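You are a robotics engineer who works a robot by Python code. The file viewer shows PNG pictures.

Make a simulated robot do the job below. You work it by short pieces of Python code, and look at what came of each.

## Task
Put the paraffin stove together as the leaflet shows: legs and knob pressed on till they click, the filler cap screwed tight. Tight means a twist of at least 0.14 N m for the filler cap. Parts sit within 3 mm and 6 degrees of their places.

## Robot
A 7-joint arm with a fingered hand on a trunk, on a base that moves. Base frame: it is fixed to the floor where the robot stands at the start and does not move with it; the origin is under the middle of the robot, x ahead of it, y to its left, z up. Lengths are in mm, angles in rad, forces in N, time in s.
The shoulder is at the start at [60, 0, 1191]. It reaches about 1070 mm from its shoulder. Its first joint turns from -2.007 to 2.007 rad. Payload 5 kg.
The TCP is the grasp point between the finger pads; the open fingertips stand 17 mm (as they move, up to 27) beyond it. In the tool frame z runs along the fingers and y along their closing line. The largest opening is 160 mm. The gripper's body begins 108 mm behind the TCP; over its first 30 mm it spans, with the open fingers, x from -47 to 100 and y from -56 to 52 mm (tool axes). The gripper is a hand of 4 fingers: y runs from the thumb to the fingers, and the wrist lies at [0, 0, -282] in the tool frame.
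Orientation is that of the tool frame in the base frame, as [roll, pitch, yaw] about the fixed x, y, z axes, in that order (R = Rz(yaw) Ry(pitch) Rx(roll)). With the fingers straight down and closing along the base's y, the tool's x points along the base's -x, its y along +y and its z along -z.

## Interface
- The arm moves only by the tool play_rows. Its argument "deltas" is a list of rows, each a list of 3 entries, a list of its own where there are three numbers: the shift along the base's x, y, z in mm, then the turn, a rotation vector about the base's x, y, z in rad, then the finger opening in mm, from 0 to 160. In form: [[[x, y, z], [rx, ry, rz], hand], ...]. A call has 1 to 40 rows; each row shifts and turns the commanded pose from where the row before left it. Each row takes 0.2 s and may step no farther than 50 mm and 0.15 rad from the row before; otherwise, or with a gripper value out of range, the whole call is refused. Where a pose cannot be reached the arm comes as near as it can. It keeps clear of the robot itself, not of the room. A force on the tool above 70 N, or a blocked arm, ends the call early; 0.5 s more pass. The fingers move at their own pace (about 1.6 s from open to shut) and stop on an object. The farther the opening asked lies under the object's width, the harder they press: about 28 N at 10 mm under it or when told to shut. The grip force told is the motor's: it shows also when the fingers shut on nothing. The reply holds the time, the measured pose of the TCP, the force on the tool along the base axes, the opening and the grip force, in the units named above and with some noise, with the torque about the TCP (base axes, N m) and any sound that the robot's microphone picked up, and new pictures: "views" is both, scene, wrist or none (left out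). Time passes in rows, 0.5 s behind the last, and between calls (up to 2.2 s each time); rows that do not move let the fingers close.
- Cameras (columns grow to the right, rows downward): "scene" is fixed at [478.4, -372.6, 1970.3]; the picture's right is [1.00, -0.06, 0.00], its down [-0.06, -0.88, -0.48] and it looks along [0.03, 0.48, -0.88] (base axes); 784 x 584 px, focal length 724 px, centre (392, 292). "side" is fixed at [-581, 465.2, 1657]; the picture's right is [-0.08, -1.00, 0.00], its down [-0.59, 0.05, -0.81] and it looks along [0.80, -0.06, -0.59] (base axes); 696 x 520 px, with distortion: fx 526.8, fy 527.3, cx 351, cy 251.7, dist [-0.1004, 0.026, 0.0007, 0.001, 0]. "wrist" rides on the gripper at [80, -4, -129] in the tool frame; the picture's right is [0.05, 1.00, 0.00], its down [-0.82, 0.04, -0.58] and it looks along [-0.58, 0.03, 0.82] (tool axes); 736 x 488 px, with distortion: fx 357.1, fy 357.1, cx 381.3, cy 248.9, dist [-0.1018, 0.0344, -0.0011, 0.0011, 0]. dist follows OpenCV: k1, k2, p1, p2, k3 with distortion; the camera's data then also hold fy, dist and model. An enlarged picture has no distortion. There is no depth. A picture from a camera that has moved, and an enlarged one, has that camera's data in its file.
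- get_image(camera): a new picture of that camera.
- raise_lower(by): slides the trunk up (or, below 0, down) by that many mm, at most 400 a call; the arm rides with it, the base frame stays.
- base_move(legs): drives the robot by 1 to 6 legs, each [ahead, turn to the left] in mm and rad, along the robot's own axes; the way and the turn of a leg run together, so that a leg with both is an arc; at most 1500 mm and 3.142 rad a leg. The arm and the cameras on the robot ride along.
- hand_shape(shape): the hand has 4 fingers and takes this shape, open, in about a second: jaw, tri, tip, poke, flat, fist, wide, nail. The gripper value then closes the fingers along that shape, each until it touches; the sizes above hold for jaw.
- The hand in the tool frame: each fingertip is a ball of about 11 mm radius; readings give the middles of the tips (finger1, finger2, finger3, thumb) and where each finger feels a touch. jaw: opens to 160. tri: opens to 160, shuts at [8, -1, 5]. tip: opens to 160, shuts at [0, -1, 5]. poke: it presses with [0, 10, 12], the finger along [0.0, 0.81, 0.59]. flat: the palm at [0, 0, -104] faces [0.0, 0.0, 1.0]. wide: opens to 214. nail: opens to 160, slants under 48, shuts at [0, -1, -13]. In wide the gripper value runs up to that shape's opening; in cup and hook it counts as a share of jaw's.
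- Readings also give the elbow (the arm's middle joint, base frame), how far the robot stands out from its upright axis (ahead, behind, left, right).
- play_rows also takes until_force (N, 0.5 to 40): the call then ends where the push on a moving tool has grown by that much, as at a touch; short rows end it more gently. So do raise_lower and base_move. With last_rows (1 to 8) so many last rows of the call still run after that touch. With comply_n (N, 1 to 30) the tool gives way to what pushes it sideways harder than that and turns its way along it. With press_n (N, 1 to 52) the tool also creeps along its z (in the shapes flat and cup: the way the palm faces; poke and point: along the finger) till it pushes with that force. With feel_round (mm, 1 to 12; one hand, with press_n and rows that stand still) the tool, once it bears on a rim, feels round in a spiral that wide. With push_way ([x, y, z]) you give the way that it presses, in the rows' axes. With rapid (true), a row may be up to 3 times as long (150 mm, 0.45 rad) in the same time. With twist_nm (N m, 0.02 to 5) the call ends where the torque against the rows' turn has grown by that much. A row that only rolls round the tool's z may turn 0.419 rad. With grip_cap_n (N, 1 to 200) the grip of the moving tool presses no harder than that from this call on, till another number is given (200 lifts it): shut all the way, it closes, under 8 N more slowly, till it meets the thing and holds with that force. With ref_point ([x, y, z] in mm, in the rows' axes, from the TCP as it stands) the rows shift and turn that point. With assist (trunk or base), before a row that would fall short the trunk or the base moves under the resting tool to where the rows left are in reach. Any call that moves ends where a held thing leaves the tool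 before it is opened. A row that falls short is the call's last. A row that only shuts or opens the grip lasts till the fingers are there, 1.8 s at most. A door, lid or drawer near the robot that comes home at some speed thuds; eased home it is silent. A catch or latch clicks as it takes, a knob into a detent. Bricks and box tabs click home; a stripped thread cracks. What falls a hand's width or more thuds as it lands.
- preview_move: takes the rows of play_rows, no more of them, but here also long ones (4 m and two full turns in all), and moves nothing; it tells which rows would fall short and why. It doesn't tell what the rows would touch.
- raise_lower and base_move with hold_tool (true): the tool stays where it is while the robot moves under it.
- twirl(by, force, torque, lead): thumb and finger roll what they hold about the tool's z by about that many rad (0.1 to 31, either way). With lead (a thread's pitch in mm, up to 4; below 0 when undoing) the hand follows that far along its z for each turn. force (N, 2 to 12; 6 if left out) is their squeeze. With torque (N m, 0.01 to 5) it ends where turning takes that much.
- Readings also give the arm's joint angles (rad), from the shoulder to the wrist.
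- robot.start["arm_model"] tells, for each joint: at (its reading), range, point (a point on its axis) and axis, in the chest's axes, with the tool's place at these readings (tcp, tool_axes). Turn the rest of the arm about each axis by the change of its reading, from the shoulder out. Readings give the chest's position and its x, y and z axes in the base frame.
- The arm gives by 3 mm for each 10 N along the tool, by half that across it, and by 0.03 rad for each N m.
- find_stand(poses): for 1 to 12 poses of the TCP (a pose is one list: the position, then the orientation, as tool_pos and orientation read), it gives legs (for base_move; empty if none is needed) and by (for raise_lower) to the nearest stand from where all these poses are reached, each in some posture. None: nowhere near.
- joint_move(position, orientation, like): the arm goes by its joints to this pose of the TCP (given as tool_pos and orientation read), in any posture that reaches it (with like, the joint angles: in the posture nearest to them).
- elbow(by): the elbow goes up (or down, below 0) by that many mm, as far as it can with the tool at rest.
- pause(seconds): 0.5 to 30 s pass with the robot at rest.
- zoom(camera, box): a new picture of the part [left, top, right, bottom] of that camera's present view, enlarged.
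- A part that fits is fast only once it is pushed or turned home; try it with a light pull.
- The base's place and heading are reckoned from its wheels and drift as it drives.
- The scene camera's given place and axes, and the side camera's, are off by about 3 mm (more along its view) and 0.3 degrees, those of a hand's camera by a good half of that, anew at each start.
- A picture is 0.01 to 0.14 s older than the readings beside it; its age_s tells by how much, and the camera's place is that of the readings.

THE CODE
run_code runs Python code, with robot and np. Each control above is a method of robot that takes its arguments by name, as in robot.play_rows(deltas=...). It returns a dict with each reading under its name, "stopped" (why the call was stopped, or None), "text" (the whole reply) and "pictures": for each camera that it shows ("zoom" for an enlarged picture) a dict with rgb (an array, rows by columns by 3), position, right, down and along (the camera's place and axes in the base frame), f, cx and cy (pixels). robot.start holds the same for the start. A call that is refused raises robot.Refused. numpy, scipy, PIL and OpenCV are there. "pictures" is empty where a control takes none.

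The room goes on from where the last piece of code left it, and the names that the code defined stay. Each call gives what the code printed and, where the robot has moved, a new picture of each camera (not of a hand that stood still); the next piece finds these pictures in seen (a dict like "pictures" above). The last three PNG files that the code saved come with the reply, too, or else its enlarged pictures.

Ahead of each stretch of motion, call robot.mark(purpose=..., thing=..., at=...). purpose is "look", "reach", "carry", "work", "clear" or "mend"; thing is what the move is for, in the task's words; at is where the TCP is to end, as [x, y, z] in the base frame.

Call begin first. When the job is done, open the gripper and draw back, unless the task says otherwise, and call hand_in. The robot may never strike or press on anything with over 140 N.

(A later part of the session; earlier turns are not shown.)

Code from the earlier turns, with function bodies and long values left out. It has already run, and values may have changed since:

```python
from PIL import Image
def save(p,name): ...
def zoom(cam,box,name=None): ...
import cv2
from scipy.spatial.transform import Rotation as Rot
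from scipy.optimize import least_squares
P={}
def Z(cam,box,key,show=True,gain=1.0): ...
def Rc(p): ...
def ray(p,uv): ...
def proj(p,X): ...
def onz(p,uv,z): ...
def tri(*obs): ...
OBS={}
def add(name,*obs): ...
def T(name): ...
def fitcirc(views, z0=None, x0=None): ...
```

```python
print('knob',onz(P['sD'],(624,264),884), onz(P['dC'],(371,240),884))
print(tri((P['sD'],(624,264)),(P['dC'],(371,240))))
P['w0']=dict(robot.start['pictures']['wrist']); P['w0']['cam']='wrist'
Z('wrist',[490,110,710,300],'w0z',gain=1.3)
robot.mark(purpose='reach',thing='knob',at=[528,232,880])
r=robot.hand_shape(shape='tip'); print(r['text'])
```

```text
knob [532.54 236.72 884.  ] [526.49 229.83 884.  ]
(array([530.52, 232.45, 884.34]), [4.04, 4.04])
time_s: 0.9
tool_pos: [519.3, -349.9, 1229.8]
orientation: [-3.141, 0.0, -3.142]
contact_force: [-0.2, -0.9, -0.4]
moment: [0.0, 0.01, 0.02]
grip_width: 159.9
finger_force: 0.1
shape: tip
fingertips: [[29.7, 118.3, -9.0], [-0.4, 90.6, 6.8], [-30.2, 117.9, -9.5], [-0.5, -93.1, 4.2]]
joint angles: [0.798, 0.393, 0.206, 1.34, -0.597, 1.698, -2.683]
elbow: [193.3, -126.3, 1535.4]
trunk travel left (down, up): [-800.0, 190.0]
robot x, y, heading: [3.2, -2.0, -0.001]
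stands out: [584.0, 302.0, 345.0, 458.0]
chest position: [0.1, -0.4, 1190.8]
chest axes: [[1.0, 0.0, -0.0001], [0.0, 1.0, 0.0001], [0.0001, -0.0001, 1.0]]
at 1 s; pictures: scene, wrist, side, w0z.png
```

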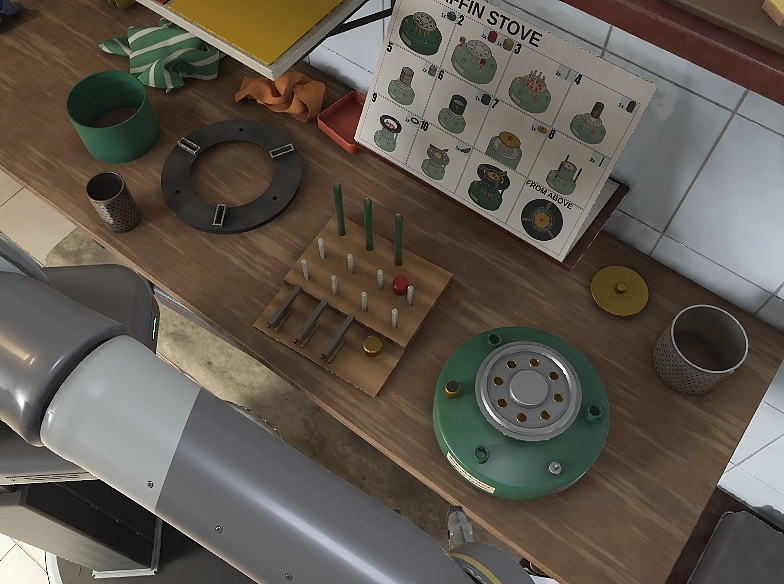

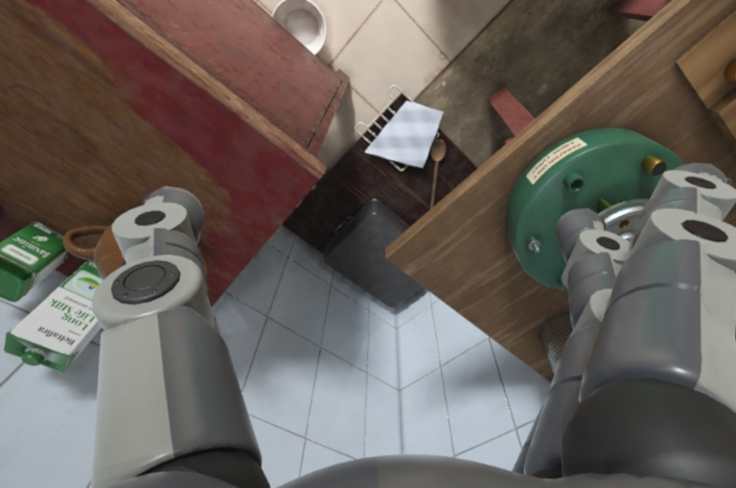

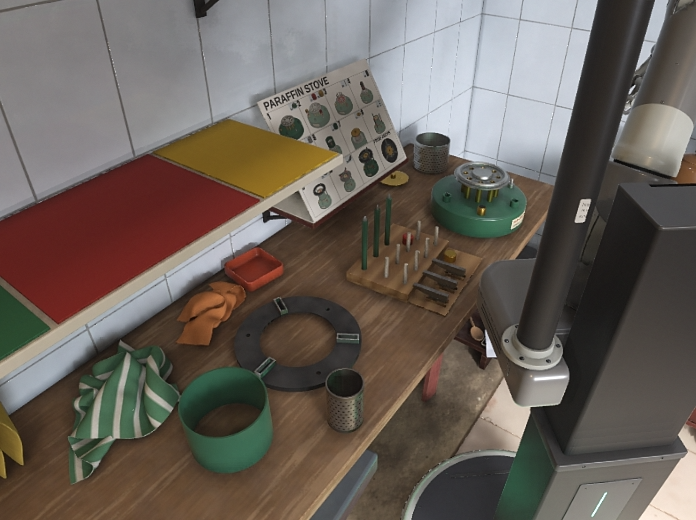

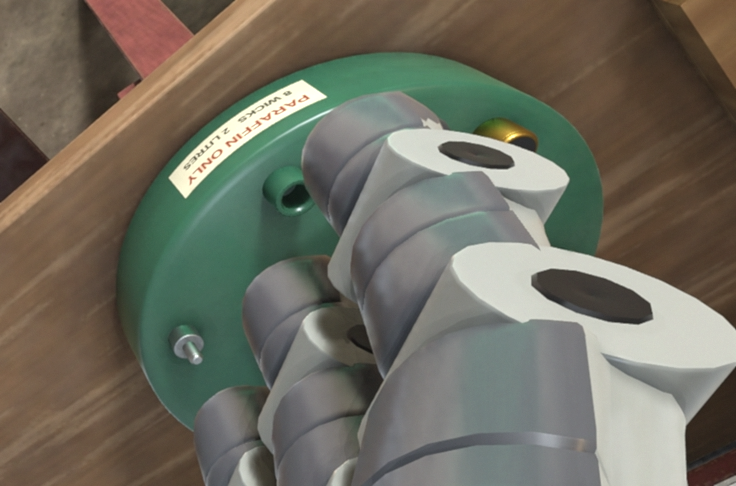

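```python
S0=dict(robot.start['pictures']['scene']); D0=dict(robot.start['pictures']['side']); P['S0']=S0;P['D0']=D0
u=np.array([0.817,-0.577,0]); n=np.array([0.577,0.817,0])
for uv in [(0,165),(130,263),(470,522),(783,350),(690,570)]:
    X=onz(S0,uv,836); print(uv,X,X@u,X@n)
X,e=tri((S0,(275,68)),(D0,(343,155))); print('shelf corner',X,e,X@u,X@n)
X,e=tri((S0,(570,266)),(D0,(407,160))); print('leaflet shelf R',X,e,X@u,X@n)
X,e=tri((S0,(357,140)),(D0,(315,224))); print('leaflet shelf L',X,e,X@u,X@n)
X,e=tri((S0,(657,84)),(D0,(366,59))); print('leaflet top R',X,e,X@u,X@n)
for nm,X in dict(knob=[530.5,232.5,884],stove=[702.5,-3,960],spr=[919,215,850],outer=[1007,73,931],green=[-4,640,933],inner=[19,432,935],ring=[221,519,846]).items():
    X=np.array(X); print(nm,X@u,X@n)
def Rt(psi,tilt=0.0):
    # psi deg: yaw (0 = start); tilt deg about tool y: >0 leans the wrist toward the camera side (+x tool)
    R0=np.diag([-1.,1,-1])
    return Rot.from_euler('z',psi,degrees=True).as_matrix()@R0@Rot.from_euler('y',-tilt,degrees=True).as_matrix()
def rpy(R): return Rot.from_matrix(R).as_euler('xyz').tolist()
print(Rt(0,20)[:,2])
for nm,ps in dict(outer=[[1007,73,905]+rpy(Rt(20))],outer30=[[1007,73,905]+rpy(Rt(5,30))],outer45=[[1007,73,905]+rpy(Rt(5,45))],spr=[[919,215,860]+rpy(Rt(20))],spr30=[[919,215,860]+rpy(Rt(15,30))],green=[[-4,640,905]+rpy(Rt(90))],inner=[[19,432,915]+rpy(Rt(90))],ring=[[221,519,850]+rpy(Rt(50))],st=[[810,-28,1040]+rpy(Rt(0)),[810,-28,1200]+rpy(Rt(0))],
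   allp=[[1007,73,905]+rpy(Rt(20)),[-4,640,905]+rpy(Rt(90)),[19,432,915]+rpy(Rt(90)),[702,-3,1150]+rpy(Rt(0))]).items():
    try:
        r=robot.find_stand(poses=ps); print(nm,r['text'])
    except Exception as e: print(nm,'ERR',e)
```

```text
(0, 165) [-235.61  578.56  836.  ] -526.3261994534452 336.7357790671353
(130, 263) [ 44.87 334.94 836.  ] -156.60409285281304 299.5310747142998
(470, 522) [ 610.9  -161.09  836.  ] 592.0555207209912 220.8844563660168
(783, 350) [1178.04   88.58  836.  ] 911.3434981536186 752.0983768475663
(690, 570) [ 926.97 -250.3   836.  ] 901.7587230716706 330.3676190656517
shelf corner [ 357.99  411.75 1206.19] [7.5, 7.5] 54.896643753285595 542.9540110146717
leaflet shelf R [799.   196.03 966.89] [5.94, 5.94] 539.6746659988428 621.1841680762891
leaflet shelf L [468.78 471.88 973.9 ] [5.84, 5.84] 110.72439567930537 656.0114717964531
leaflet top R [ 879.15  312.63 1241.7 ] [6.93, 6.93] 537.8814642349954 762.6891298913569
knob 299.266 496.051
stove 575.6735 402.89149999999995
spr 626.768 705.9179999999999
outer 780.598 640.68
green -372.54799999999994 520.572
inner -233.74099999999999 363.907
ring -118.90599999999999 551.54
[ 0.34  0.   -0.94]
outer legs: [[0.0, -0.644], [375.0, 0.0], [0.0, 0.644]]
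by: 0.0
outer30 legs: [[0.0, -0.644], [375.0, 0.0], [0.0, 0.644]]
by: 0.0
outer45 legs: [[0.0, -0.785], [212.1, 0.0], [0.0, 0.785]]
by: 0.0
spr legs: [[0.0, -0.644], [375.0, 0.0], [0.0, 0.644]]
by: 0.0
spr30 legs: [[0.0, -0.644], [375.0, 0.0], [0.0, 0.644]]
by: 0.0
green legs: [[0.0, -0.785], [-106.1, 0.0], [0.0, 0.785]]
by: 0.0
inner legs: []
by: 0.0
ring legs: []
by: 0.0
st legs: [[0.0, -0.785], [212.1, 0.0], [0.0, 0.785]]
by: 100.0
allp legs: None
by: None
at 1 s; pictures: scene, wrist, side
```

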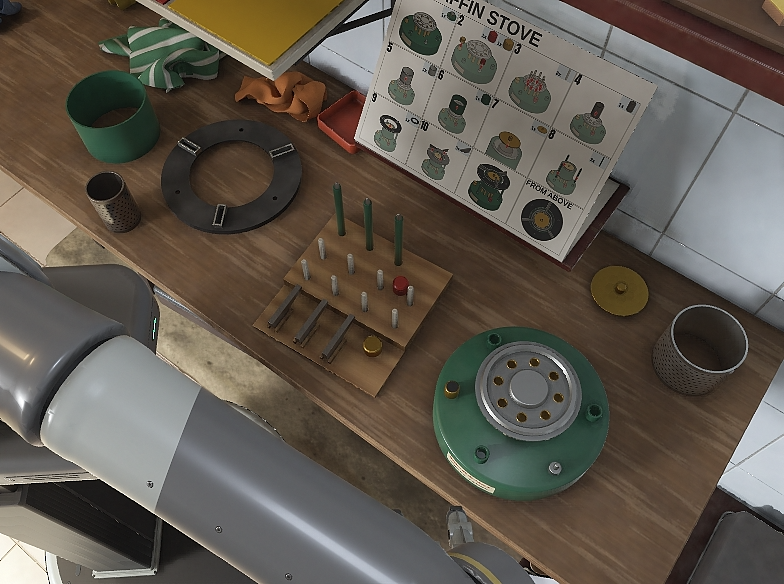

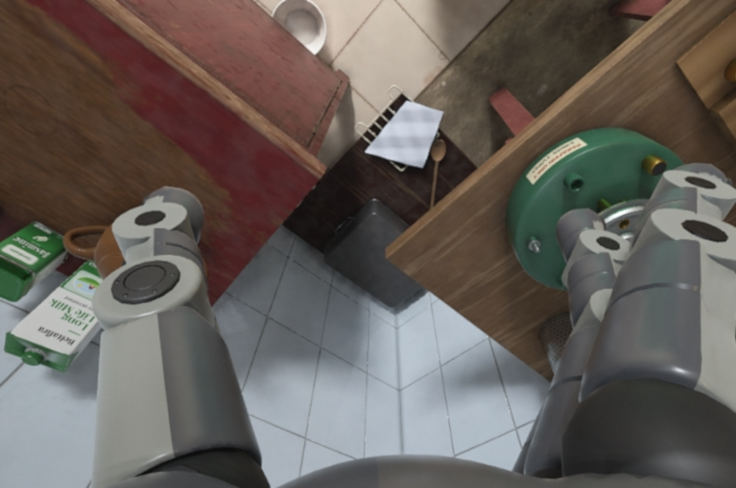

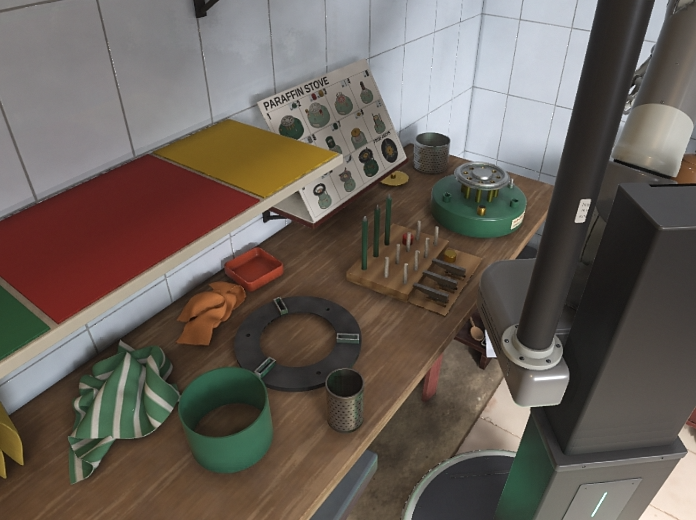

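```python
U=np.array([0.753,-0.657,0]); N=np.array([0.657,0.753,0])
W0=P['w0']
def pr(nm,X): print(nm,np.round(X),'U',round(X@U),'N',round(X@N))
pr('red foot side',onz(D0,(428,397),0))
pr('red foot wrist',onz(W0,(497,95),0))
pr('red foot2 wrist',onz(W0,(620,10),0))
pr('wall corner',onz(W0,(397,325),0))
for z in (0,300,450):
    pr('dark table corner z%d'%z,onz(W0,(402,92),z)); pr('blue z%d'%z,onz(D0,(376,455),z))
for z in (836,):
    pr('table2 corner',onz(W0,(326,168),z)); pr('table2 edge',onz(W0,(112,0),z)); pr('table corner',onz(W0,(386,252),z))
pr('lower red',onz(W0,(347,75),450))
Z('side',[380,240,696,520],'dfloor',gain=1.6)
Z('scene',[0,200,500,584],'sfloor',gain=1.6)
Z('wrist',[230,0,736,330],'wfloor',gain=1.5)
```

```text
red foot side [692.  64.   0.] U 479 N 503
red foot wrist [692.  82.   0.] U 467 N 517
red foot2 wrist [393. 435.   0.] U 10 N 586
wall corner [1909. -191.    0.] U 1564 N 1110
dark table corner z0 [ 703. -265.    0.] U 704 N 263
blue z0 [456. 295.   0.] U 150 N 522
dark table corner z300 [ 645. -284.  300.] U 672 N 210
blue z300 [269. 326. 300.] U -12 N 422
dark table corner z450 [ 616. -294.  450.] U 657 N 183
blue z450 [175. 341. 450.] U -93 N 372
table2 corner [ 658. -428.  836.] U 777 N 110
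table2 edge [ 441. -693.  836.] U 788 N -232
table corner [ 814. -325.  836.] U 827 N 290
lower red [ 583. -426.  450.] U 719 N 62
at 1 s; pictures: dfloor.png, sfloor.png, wfloor.png
```

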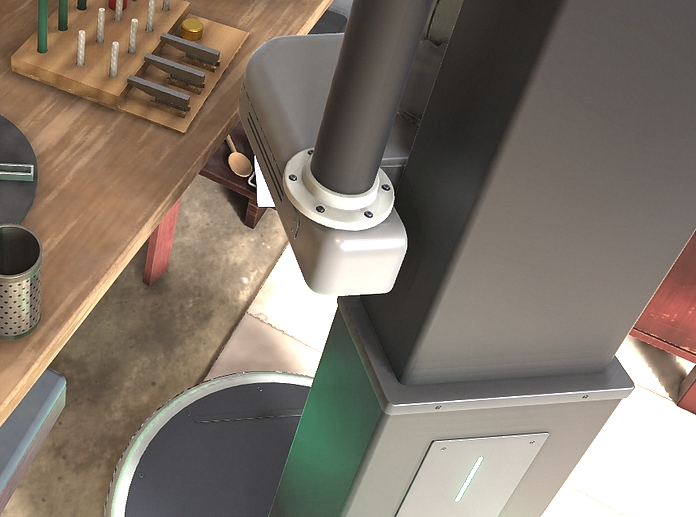

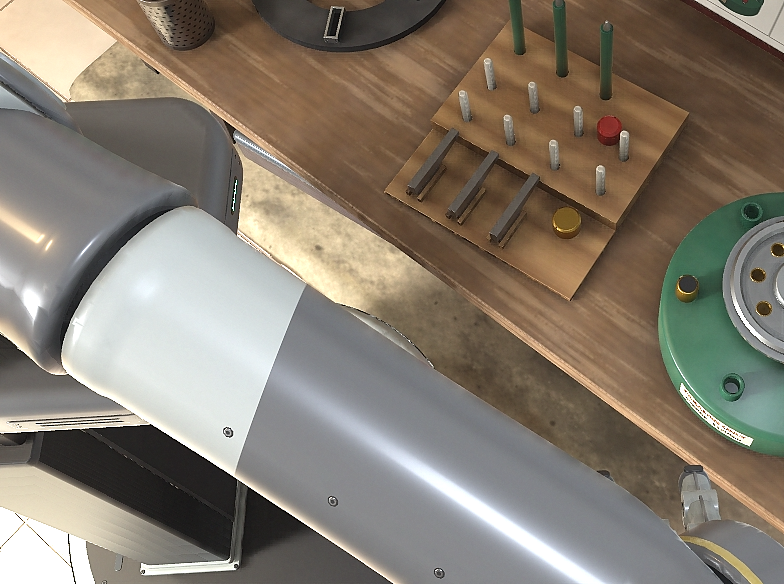

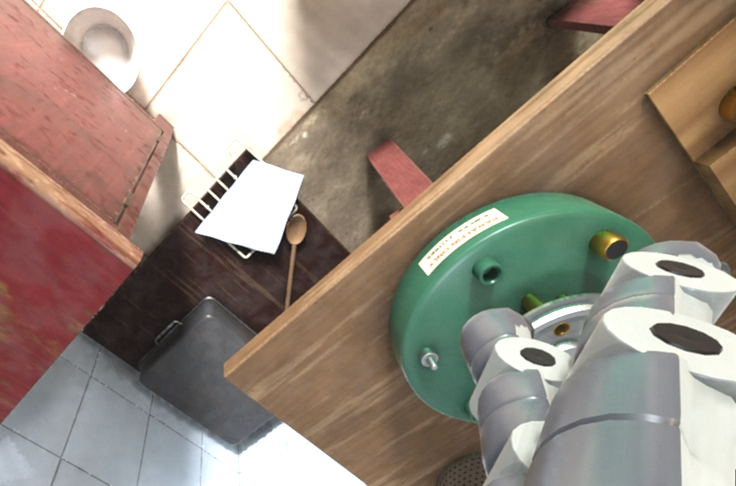

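```python
def onN(p,uv,Nv):
    o,d=ray(p,uv); return o+d*(Nv-o@N)/(d@N)
Z('scene',[500,0,784,210],'stop',gain=1.8)
Z('side',[130,0,480,200],'dtop',gain=1.2)
Z('side',[480,0,696,260],'dtop2',gain=1.5)
pr('bracket',onN(D0,(200,15),840)); pr('corner',onN(D0,(483,10),840))
for uv in [(565,0),(784,125),(640,0),(784,78)]:
    for Nv in (500,600,700): pr(str(uv),onN(S0,uv,Nv))
pr('wall/table',onz(S0,(640,238),836)); pr('wall/table',onz(S0,(783,335),836))
for z in (1000,1090): pr('mast',onz(D0,(531,347),z)); pr('chest',onz(D0,(483,275),z)); pr('chestS',onz(S0,(152,290),z))
```

```text
bracket [ 508.  672. 1439.] U -59 N 840
corner [1523. -213. 1235.] U 1287 N 840
(565, 0) [ 647.   99. 1574.] U 422 N 500
(565, 0) [ 683.  200. 1489.] U 383 N 600
(565, 0) [ 720.  302. 1404.] U 344 N 700
(784, 125) [ 792.  -27. 1559.] U 614 N 500
(784, 125) [ 859.   47. 1470.] U 616 N 600
(784, 125) [ 926.  122. 1382.] U 617 N 700
(640, 0) [ 691.   62. 1603.] U 480 N 500
(640, 0) [ 736.  155. 1524.] U 453 N 600
(640, 0) [ 782.  248. 1445.] U 426 N 700
(784, 78) [ 778.  -15. 1595.] U 596 N 500
(784, 78) [ 842.   62. 1514.] U 594 N 600
(784, 78) [ 907.  139. 1434.] U 592 N 700
wall/table [986. 329. 836.] U 526 N 895
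wall/table [1187.  116.  836.] U 817 N 868
mast [  11.  110. 1000.] U -64 N 90
chest [ 210.  138. 1000.] U 68 N 242
chestS [ 146.  182. 1000.] U -9 N 233
mast [ -70.  158. 1090.] U -157 N 74
chest [ 102.  183. 1090.] U -43 N 205
chestS [ 177.  131. 1090.] U 48 N 215
at 1 s; pictures: stop.png, dtop.png, dtop2.png
```

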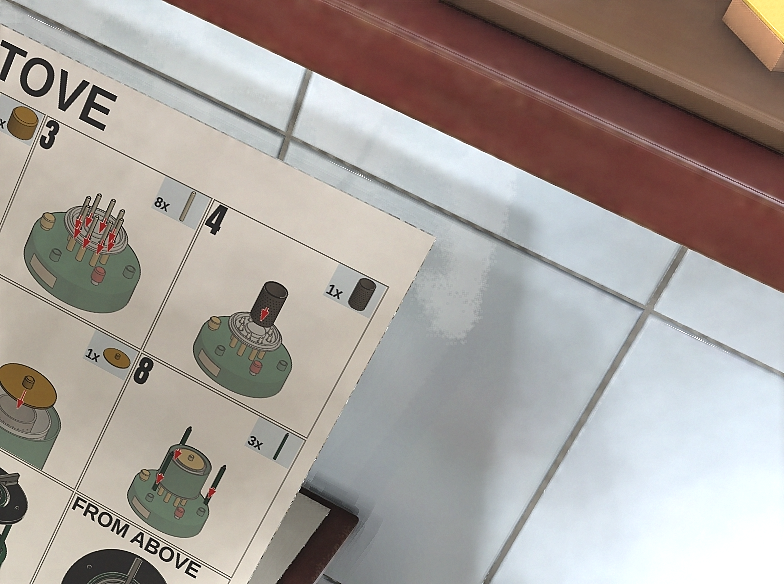

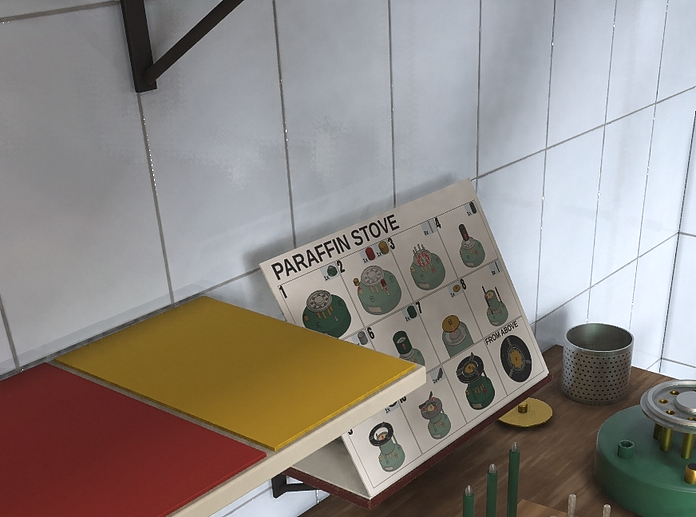

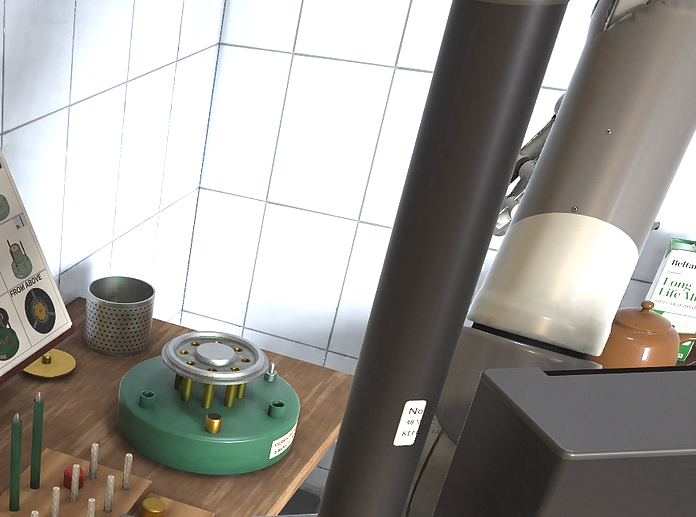

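```python
ST={'r':r if False else None}
LOG=[]
def upd(r):
    ST['r']=r; ST['p']=np.array(r['tool_pos'],float); ST['R']=Rot.from_euler('xyz',r['orientation']).as_matrix()
    ST['F']=np.array(r['contact_force'],float); ST['w']=r['grip_width']; LOG.append(r['text'])
    return r
def brief(r):
    R=Rot.from_euler('xyz',r['orientation']).as_matrix()
    psi=np.degrees(np.arctan2(-R[0,1],R[1,1]))
    print('t',r['time_s'],'pos',r['tool_pos'],'psi %.1f'%psi,'z',np.round(R[:,2],3),'F',r['contact_force'],'M',r['moment'],'w',r['grip_width'],'ff',r['finger_force'],'stop',r['stopped'])
    skip=('time_s','tool_pos','orientation','contact_force','moment','grip_width','finger_force','shape','elbow','trunk travel','robot x','stands out','chest ')
    for l in r['text'].split('\n'):
        if not l.startswith(skip): print('   ',l)
def mkrows(wps,v=42,w=0.13,acc=0.34,blend=40,p0=None,R0=None,g0=None,tail=0):
    p0=ST['p'] if p0 is None else np.array(p0,float); R0=ST['R'] if R0 is None else R0; g0=ST['g'] if g0 is None else g0
    ps=[p0];Rs=[R0];gs=[g0]
    for wp in wps:
        wp=list(wp)+[None]*(3-len(wp))
        ps.append(ps[-1] if wp[0] is None else np.array(wp[0],float)); Rs.append(Rs[-1] if wp[1] is None else wp[1]); gs.append(gs[-1] if wp[2] is None else wp[2])
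    rv=[Rot.from_matrix(Rs[i+1]@Rs[i].T).as_rotvec() for i in range(len(wps))]
    L=[max(np.linalg.norm(ps[i+1]-ps[i]),1e-6) for i in range(len(wps))]
    # dense samples with rounded corners
    ts=np.concatenate([np.linspace(i,i+1,200,endpoint=False) for i in range(len(wps))]+[[len(wps)]])
    def lin(t):
        i=min(int(t),len(wps)-1);a=t-i
        return ps[i]+(ps[i+1]-ps[i])*a, Rot.from_rotvec(rv[i]*a).as_matrix()@Rs[i], gs[i]+(gs[i+1]-gs[i])*a
    D=[]
    for t in ts:
        p,R,g=lin(t); k=int(round(t))
        if 0<k<len(wps):
            b=min(blend,0.45*L[k-1],0.45*L[k]); a0=b/L[k-1];a1=b/L[k]
            if k-a0<t<k+a1:
                s=0.5*(t-(k-a0))/a0 if t<k else 0.5+0.5*(t-k)/a1
                A=lin(k-a0)[0];B=lin(k+a1)[0]; p=(1-s)**2*A+2*s*(1-s)*ps[k]+s*s*B
        D.append((p,R,g))
    Rr=Rot.from_matrix(np.array([d[1] for d in D])); Pp=np.array([d[0] for d in D])
    ds=np.maximum(np.linalg.norm(np.diff(Pp,axis=0),axis=1)/v,(Rr[1:]*Rr[:-1].inv()).magnitude()/w)+1e-9
    S=np.concatenate([[0],np.cumsum(ds)]); tot=S[-1]
    ta=1/acc
    if tot>=ta: Tt=tot+ta
    else: ta=np.sqrt(tot/acc); Tt=2*ta
    nrow=max(1,int(np.ceil(Tt))); vm=acc*ta
    def sf(t):
        if t<ta: return 0.5*acc*t*t
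        if t>Tt-ta: return tot-0.5*acc*(Tt-t)**2
        return 0.5*acc*ta*ta+vm*(t-ta)
    rows=[];pp=p0;Rp=R0
    for k in range(1,nrow+1):
        s=sf(Tt*k/nrow); j=min(np.searchsorted(S,s),len(D)-1) if k<nrow else len(D)-1
        p,R,g=D[j]
        rows.append([[float(x) for x in p-pp],[float(x) for x in Rot.from_matrix(R@Rp.T).as_rotvec()],float(g)]); pp=p;Rp=R
    for k in range(tail): rows.append([[0,0,0],[0,0,0],float(gs[-1])])
    return rows
def play(rows,quiet=False,**kw):
    while len(rows)>40:
        r=upd(robot.play_rows(deltas=rows[:40],**kw)); ST['g']=rows[39][2]; rows=rows[40:]
        if r['stopped']: brief(r); return r
    r=upd(robot.play_rows(deltas=rows,**kw)); ST['g']=rows[-1][2]
    if not quiet or r['stopped']: brief(r)
    return r
def go(wps,v=42,w=0.13,acc=0.34,blend=40,tail=0,**kw):
    return play(mkrows(wps,v=v,w=w,acc=acc,blend=blend,tail=tail),**kw)
ST['p']=np.array([519.3,-349.9,1229.8]);ST['R']=Rt(0);ST['g']=160
robot.mark(purpose='reach',thing='knob',at=[520,-130,1120])
r=go([([520,-130,1120],Rt(0),42)])
```

```text
t 3.2 pos [518.7, -130.4, 1120.9] psi -0.0 z [-0. -0. -1.] F [-0.5, -0.6, -0.3] M [0.03, 0.0, 0.03] w 61.5 ff 0.1 stop None
    fingertips: [[29.9, 122.4, -12.4], [-0.9, 36.5, 6.0], [-29.7, 123.0, -14.0], [-0.1, -48.6, 4.1]]
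    joint angles: [0.562, 0.211, 0.321, 1.887, -0.421, 1.241, -2.122]
    joints allow a turn about the tool's z of: [5.236, -0.873]
at 3 s; pictures: scene, wrist, side
```

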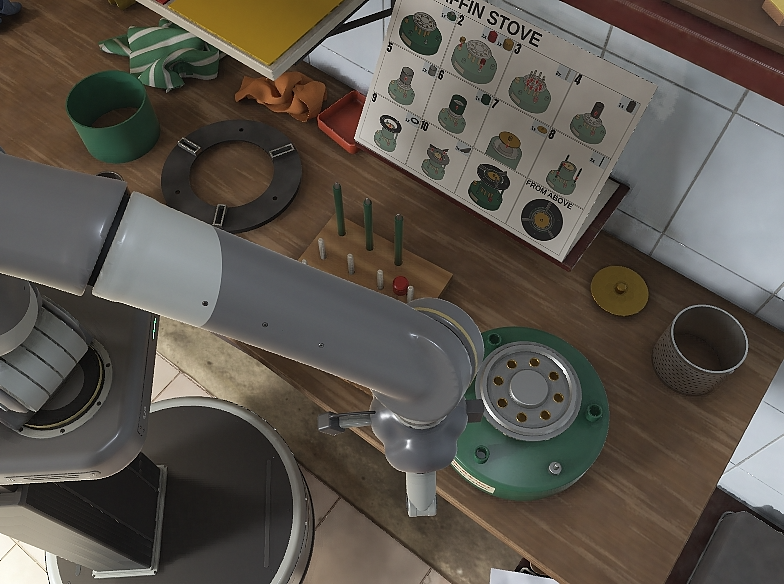

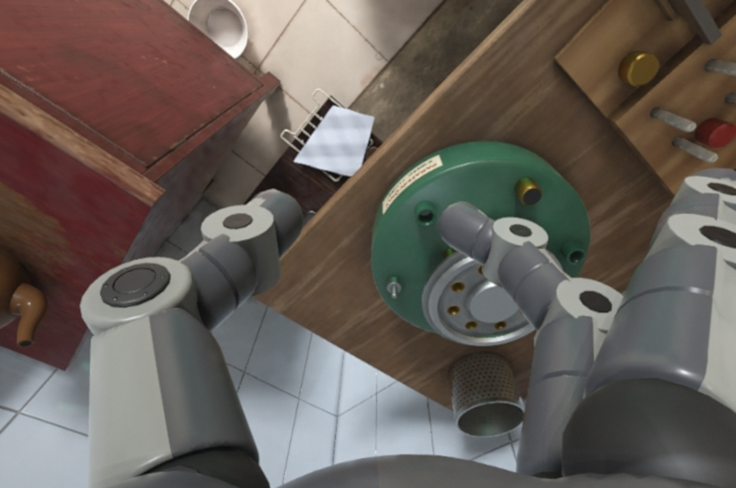

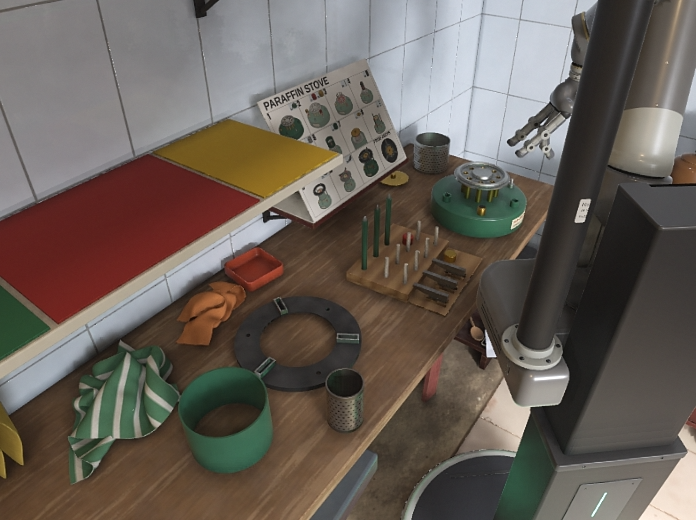

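```python
def state():
    r=upd(robot.pause(seconds=0.5)); return r
r=state(); brief(r)
def img(cam,key):
    r=robot.get_image(camera=cam); p=dict(r['pictures'][cam]); p['cam']=cam; P[key]=p; return p,r
p,rr=img('wrist','w1'); print(rr.keys())
def tool2w(x,p=None,R=None): return (ST['p'] if p is None else p)+np.array(x,float)@(ST['R'] if R is None else R).T
def draw(p,name,pts=(),circs=(),gain=1.0,lines=()):
    im=np.clip(np.asarray(p['rgb'])*gain,0,255).astype(np.uint8).copy()
    for X in pts:
        uv=proj(p,X); cv2.drawMarker(im,(int(round(uv[0]-0.5)),int(round(uv[1]-0.5))),(255,0,255),cv2.MARKER_CROSS,12,1)
    for c,rad,*ax in circs:
        a=np.linspace(0,2*np.pi,73); 
        if ax:
            z=np.array(ax[0],float);z/=np.linalg.norm(z);e1=np.cross(z,[0.3,0.9,0.1]);e1/=np.linalg.norm(e1);e2=np.cross(z,e1)
        else: e1,e2=np.array([1.,0,0]),np.array([0,1.,0])
        uv=proj(p,np.array(c)+rad*(np.outer(np.cos(a),e1)+np.outer(np.sin(a),e2)))
        cv2.polylines(im,[np.round((uv-0.5)*16).astype(np.int32)],False,(0,255,255),1,cv2.LINE_AA,4)
    for l in lines:
        uv=proj(p,np.array(l)); cv2.polylines(im,[np.round((uv-0.5)*16).astype(np.int32)],False,(255,255,0),1,cv2.LINE_AA,4)
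    Image.fromarray(im).save(name)
def balls(p): 
    T_=[tool2w(t) for t in ST['r']['fingertips']]; return [(t,11,t-p['position']) for t in T_]
draw(p,'a.png',circs=balls(p),gain=1.2)
q=Z('side',[490,40,620,170],'dhand',show=False); draw(q,'b.png',circs=balls(q),gain=1.2)
q=Z('wrist',[360,130,610,360],'w1z',gain=1.2)
```

```text
t 4.1 pos [518.8, -130.4, 1120.8] psi -0.0 z [-0. -0. -1.] F [-0.9, -0.2, 0.0] M [0.0, -0.03, 0.01] w 41.6 ff 0.0 stop None
    mean force: [-0.05, 0.3, -0.04]
    fingertips: [[29.9, 122.8, -13.1], [-0.5, 31.1, 5.9], [-30.3, 122.3, -12.6], [-0.2, -34.6, 3.9]]
    joint angles: [0.562, 0.211, 0.321, 1.887, -0.421, 1.241, -2.124]
dict_keys(['stopped', 'text', 'taken', 'pictures'])
at 4 s; pictures: scene, wrist, side, a.png, b.png, w1z.png
```

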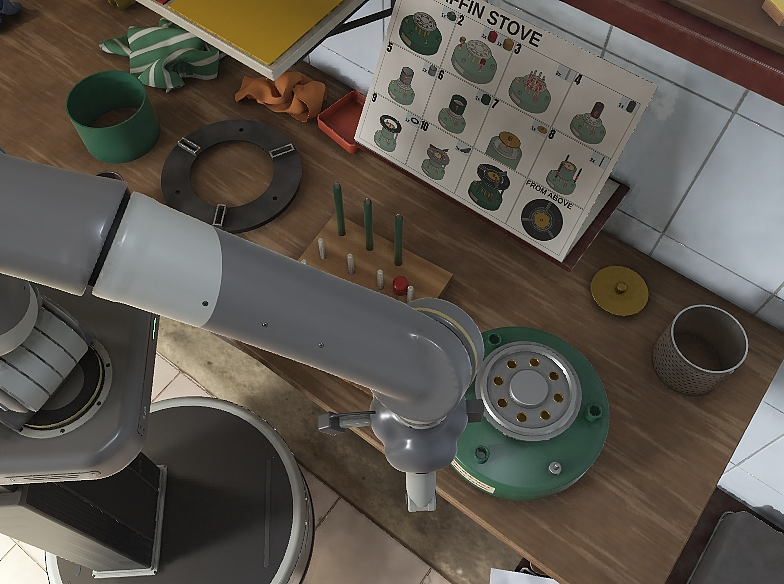

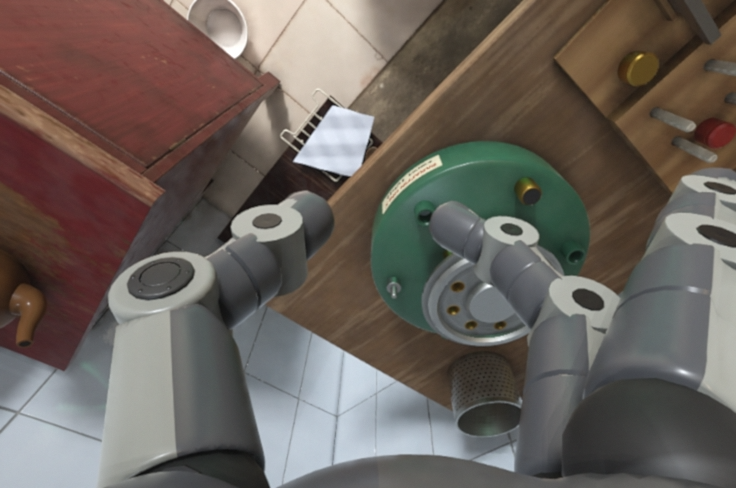

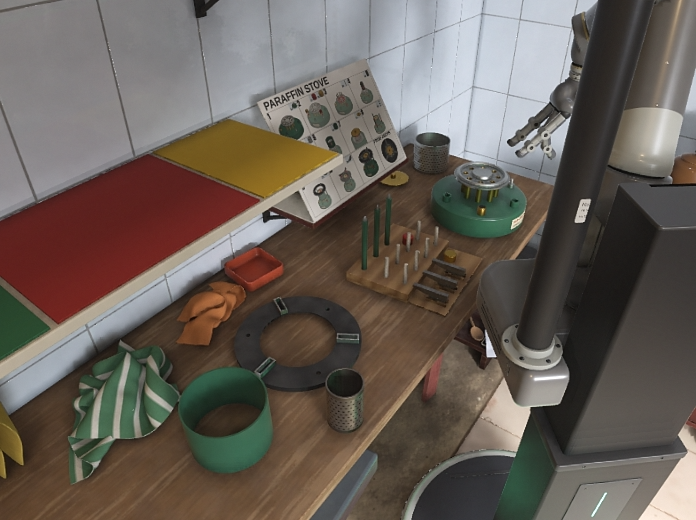

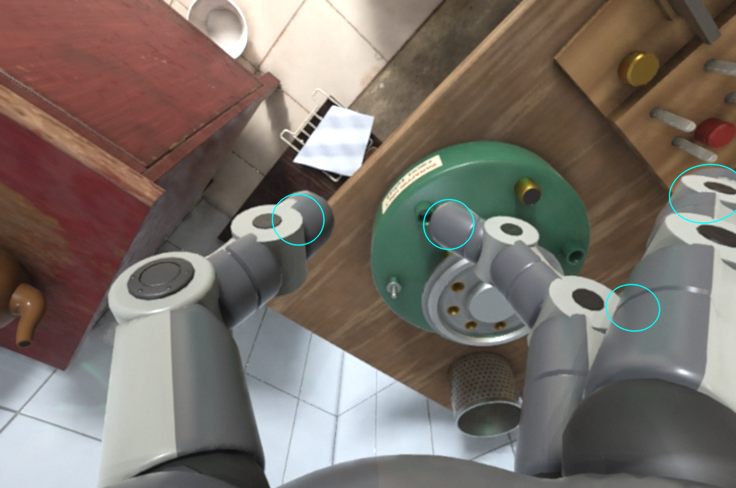

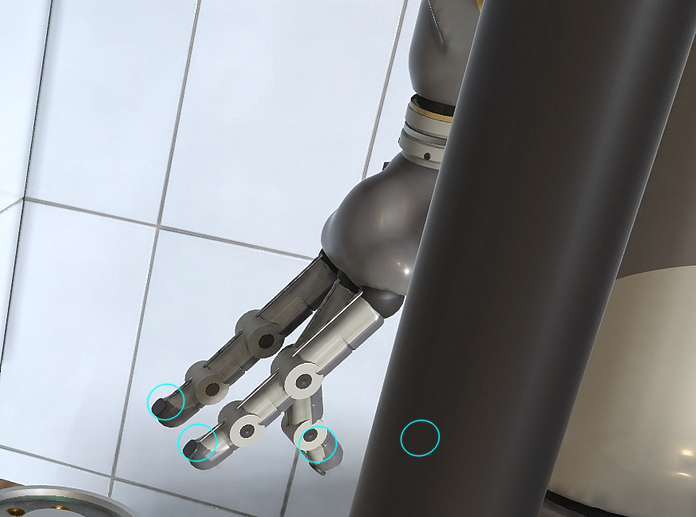

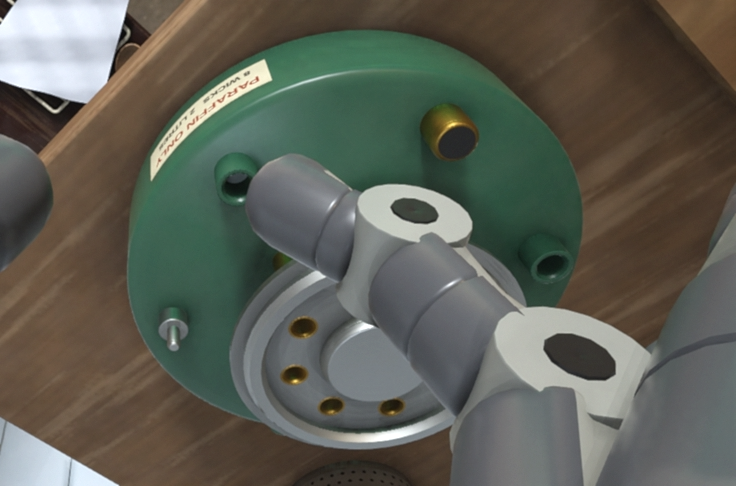

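```python
def toolcam():
    M=np.array([[0.0504,0.9988,-0.0002],[-0.815,0.0409,-0.578],[-0.5773,0.0293,0.816]])
    return dict(position=ST['R'].T@(P['w1']['position']-ST['p']),right=ST['R'].T@P['w1']['right'],down=ST['R'].T@P['w1']['down'],along=ST['R'].T@P['w1']['along'],f=357.1,cx=381.3,cy=248.9,dist=P['w1']['dist'])
TC=toolcam(); print(TC)
def onx(p,uv,x):
    o,d=ray(p,uv); return o+d*(x-o[0])/d[0]
for nm,uv,x in [('f dist',(510-6,229),11),('f mid',(588-6,299),12),('t dist',(266-6,221),12),('t mid',(160-6,278),14),('open t dist',(153-6,217),12),('open t mid',(141-6,284),14),('open f2 dist',(605-6,243),11),('open f1 dist',(644-6,168),41),('open f1 mid',(688-6,224),42),('idle f1 dist',(722-6,188),41)]:
    print(nm,onx(TC,uv,x))
POSE={'w1':(ST['p'].copy(),ST['R'].copy())}; POSE['w1z']=POSE['w1']
robot.mark(purpose='reach',thing='knob',at=[661,165,1120])
r=upd(robot.base_move(legs=[[0,-0.507],[237,0],[0,1.31]])); print(r['text'])
```

```text
{'position': array([  79.9 ,   -3.01, -128.8 ]), 'right': array([ 0.05,  1.  , -0.  ]), 'down': array([-0.82,  0.04, -0.58]), 'along': array([-0.58,  0.03,  0.82]), 'f': 357.1, 'cx': 381.3, 'cy': 248.9, 'dist': array([-0.1 ,  0.03, -0.  ,  0.  ,  0.  ])}
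f dist [ 11.    47.46 -14.69]
f mid [ 12.    59.91 -53.99]
t dist [ 12.   -43.51 -18.3 ]
t mid [ 14.   -63.84 -54.47]
open t dist [ 12.   -86.22 -18.63]
open t mid [ 14.   -67.86 -57.38]
open f2 dist [ 11.    82.76 -21.46]
open f1 dist [ 41.    84.65 -20.92]
open f1 mid [ 42.    71.05 -59.66]
idle f1 dist [ 41.   102.89 -33.64]
time_s: 11.4
tool_pos: [513.6, -439.6, 1120.9]
orientation: [-3.141, 0.0, 2.624]
contact_force: [0.7, 1.0, 0.4]
moment: [0.0, -0.01, 0.04]
grip_width: 42.1
finger_force: 0.1
shape: tip
fingertips: [[29.9, 122.8, -13.1], [-0.5, 31.1, 5.9], [-30.3, 122.3, -12.6], [-0.2, -34.6, 3.9]]
joint angles: [0.562, 0.211, 0.321, 1.887, -0.419, 1.241, -2.124]
elbow: [245.3, -198.0, 1562.0]
trunk travel left (down, up): [-800.0, 190.0]
robot x, y, heading: [128.0, -70.2, -0.515]
stands out: [583.0, 302.0, 345.0, 345.0]
chest position: [125.2, -70.3, 1191.8]
chest axes: [[0.8695, -0.4939, -0.0001], [0.4939, 0.8695, 0.0], [0.0001, 0.0, 1.0]]
stops so far: 1
stopped in leg 2: the robot was blocked (the scanner: something stands in the base's way); the commanded pose is now the measured one
at 11 s; pictures: scene, wrist, side
```

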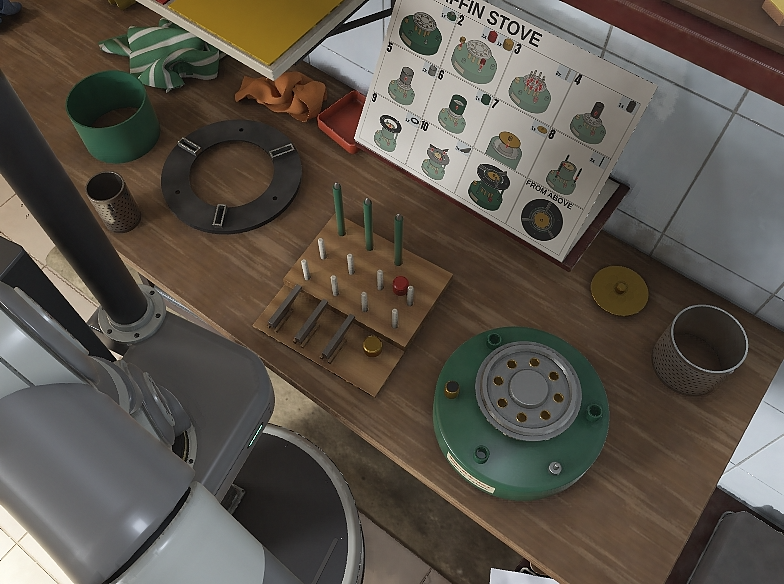

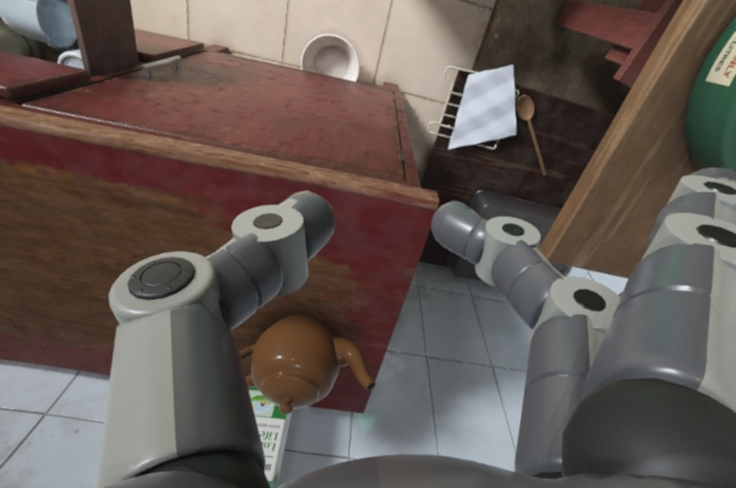

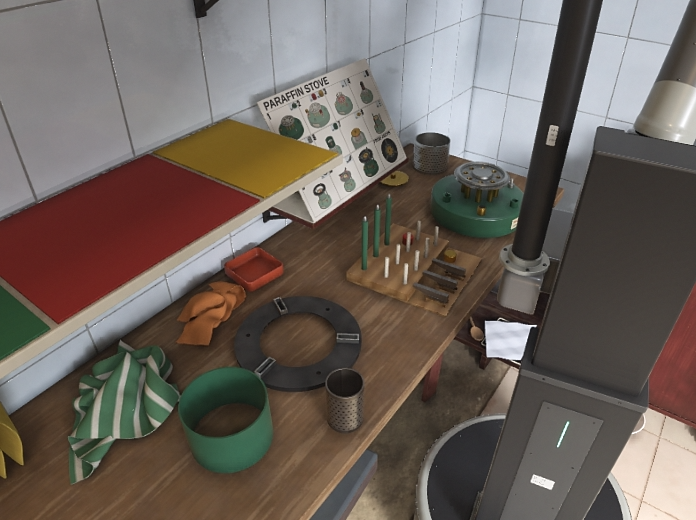

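```python
W=dict(seen['wrist']); Dd=dict(seen['side']); Ss=dict(seen['scene'])
c0=np.array([128,-70.2,0])
def pr2(nm,X): 
    d=X-c0; print(nm,np.round(X),'U',round(X@U),'N',round(X@N),'dist',round(np.hypot(d[0],d[1])),'az',round(np.degrees(np.arctan2(d[1],d[0]))))
pr2('bowl',onz(W,(330,34),40)); pr2('bowl2',tri((W,(330,58)),(P['w1'],(217,25)))[0])
pr2('rack corner',tri((W,(447,68)),(P['w1'],(318,92)))[0])
pr2('cloth corner',tri((W,(513,65)),(P['w1'],(374,116)))[0])
pr2('cab',tri((W,(397,84)),(P['w1'],(278,80)))[0])
pr2('red foot',onz(W,(562,5),0)); pr2('red foot',onz(Dd,(428,397),0))
pr2('blue corner',tri((Dd,(376,455)),(Ss,(150,285)))[0])
for uv in [(415,490),(440,440),(490,415),(630,505)]: pr2('base rim',onz(Dd,uv,250))
for uv in [(365,560),(345,480),(280,428)]: pr2('base rim S',onz(Ss,uv,250))
Z('side',[300,280,696,520],'dfloor',gain=1.7)
Z('scene',[0,200,560,584],'sfloor',gain=1.8)
Z('wrist',[200,0,736,260],'wfloor',gain=1.5)
```

```text
bowl [ 433. -572.   40.] U 702 N -146 dist 587 az -59
bowl2 [ 493. -595.  107.] U 762 N -124 dist 639 az -55
rack corner [ 658. -306.  159.] U 696 N 202 dist 580 az -24
cloth corner [ 720. -140.  182.] U 634 N 367 dist 596 az -7
cab [ 656. -456.   21.] U 794 N 88 dist 654 az -36
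red foot [670.  87.   0.] U 447 N 506 dist 564 az 16
red foot [692.  64.   0.] U 479 N 503 dist 580 az 13
blue corner [ 31. 369. 685.] U -219 N 298 dist 450 az 102
base rim [179. 224. 250.] U -12 N 286 dist 298 az 80
base rim [334. 119. 250.] U 174 N 310 dist 280 az 43
base rim [411. -60. 250.] U 349 N 224 dist 283 az 2
base rim [  70. -371.  250.] U 297 N -233 dist 306 az -101
base rim S [ 434. -119.  250.] U 405 N 195 dist 310 az -9
base rim S [395.  63. 250.] U 256 N 307 dist 298 az 27
base rim S [240. 201. 250.] U 48 N 309 dist 293 az 68
at 11 s; pictures: dfloor.png, sfloor.png, wfloor.png
```

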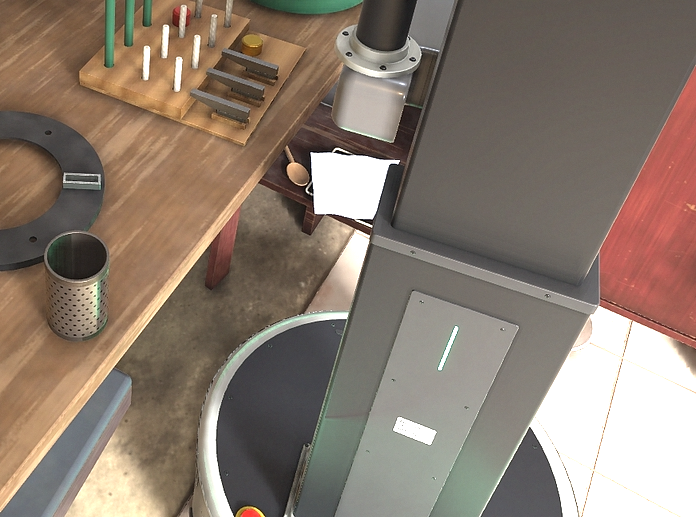

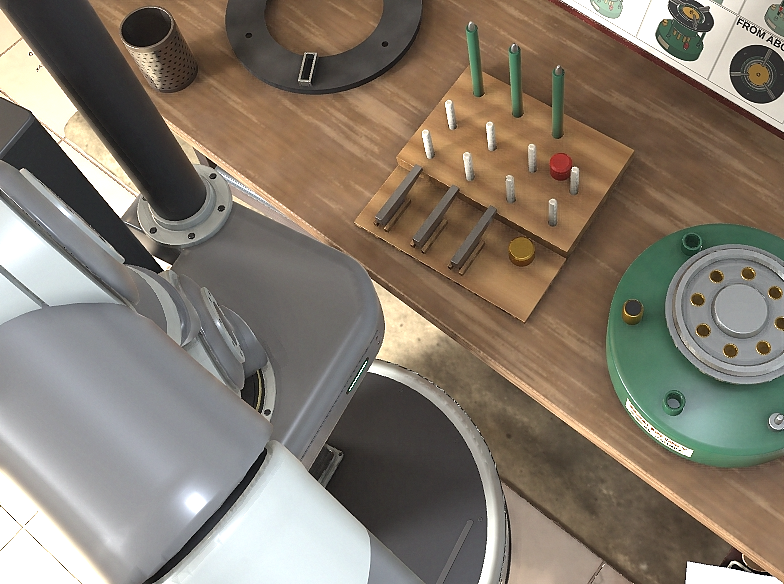

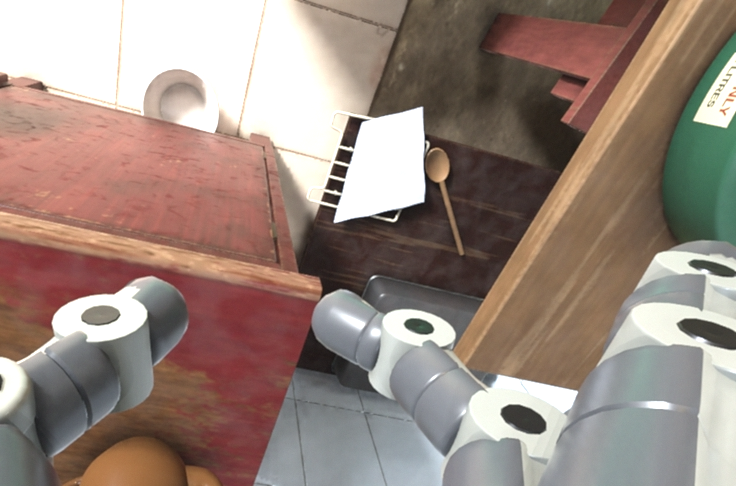

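```python
robot.mark(purpose='reach',thing='knob',at=[605,164,1120])
r=upd(robot.base_move(legs=[[0,1.215]])); print(r['text'])
```

```text
time_s: 14.8
tool_pos: [605.2, 165.3, 1118.7]
orientation: [3.139, -0.001, -2.44]
contact_force: [0.0, -0.7, 0.6]
moment: [0.02, -0.03, -0.03]
grip_width: 42.1
finger_force: 0.2
shape: tip
fingertips: [[29.9, 122.8, -13.1], [-0.5, 31.1, 5.9], [-30.3, 122.3, -12.6], [-0.2, -34.6, 3.9]]
joint angles: [0.562, 0.211, 0.321, 1.887, -0.421, 1.241, -2.122]
elbow: [285.2, -6.9, 1561.3]
trunk travel left (down, up): [-800.0, 190.0]
robot x, y, heading: [123.8, -68.1, 0.703]
stands out: [583.0, 302.0, 345.0, 345.0]
chest position: [125.3, -70.4, 1191.8]
chest axes: [[0.7639, 0.6453, 0.0], [-0.6453, 0.7639, 0.0001], [0.0001, -0.0001, 1.0]]
stops so far: 1
at 15 s; pictures: scene, wrist, side
```

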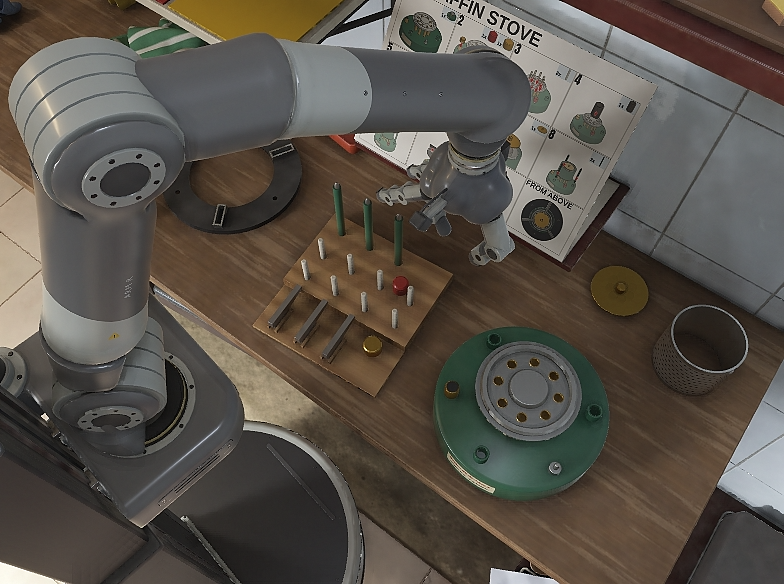

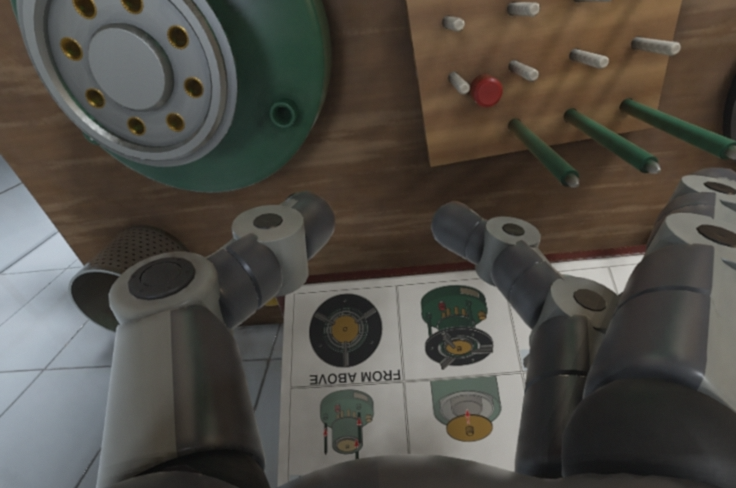

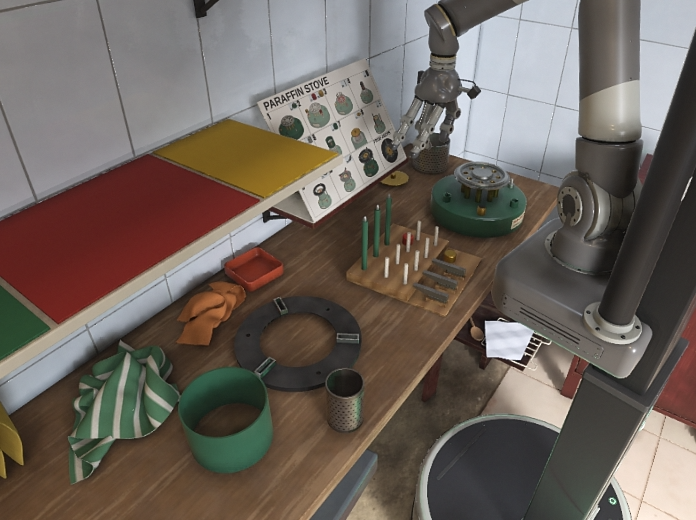

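```python
Z('wrist',[10,0,330,200],'w2a',gain=1.5)
Z('wrist',[430,0,736,200],'w2b',gain=1.5)
q=Z('side',[385,50,500,165],'dhand2',show=False); draw(q,'b.png',circs=balls(q),gain=1.4)
for i in range(3):
    p,_=img('wrist','tmp'); print(p['position'],p['along'],p['right'])
print(P['w2a']['position'],P['w2b']['position'],tool2w([80,-3,-128.7]))
```

```text
[ 547.6  111.8 1247.7] [ 0.42  0.39 -0.82] [-0.68  0.73 -0.  ]
[ 547.6  111.8 1247.7] [ 0.42  0.39 -0.82] [-0.68  0.73 -0.  ]
[ 547.6  111.8 1247.7] [ 0.42  0.39 -0.82] [-0.68  0.73 -0.  ]
[ 547.6  111.8 1247.7] [ 547.6  111.8 1247.7] [ 546.34  111.2  1247.47]
at 15 s; pictures: w2a.png, w2b.png, b.png
```

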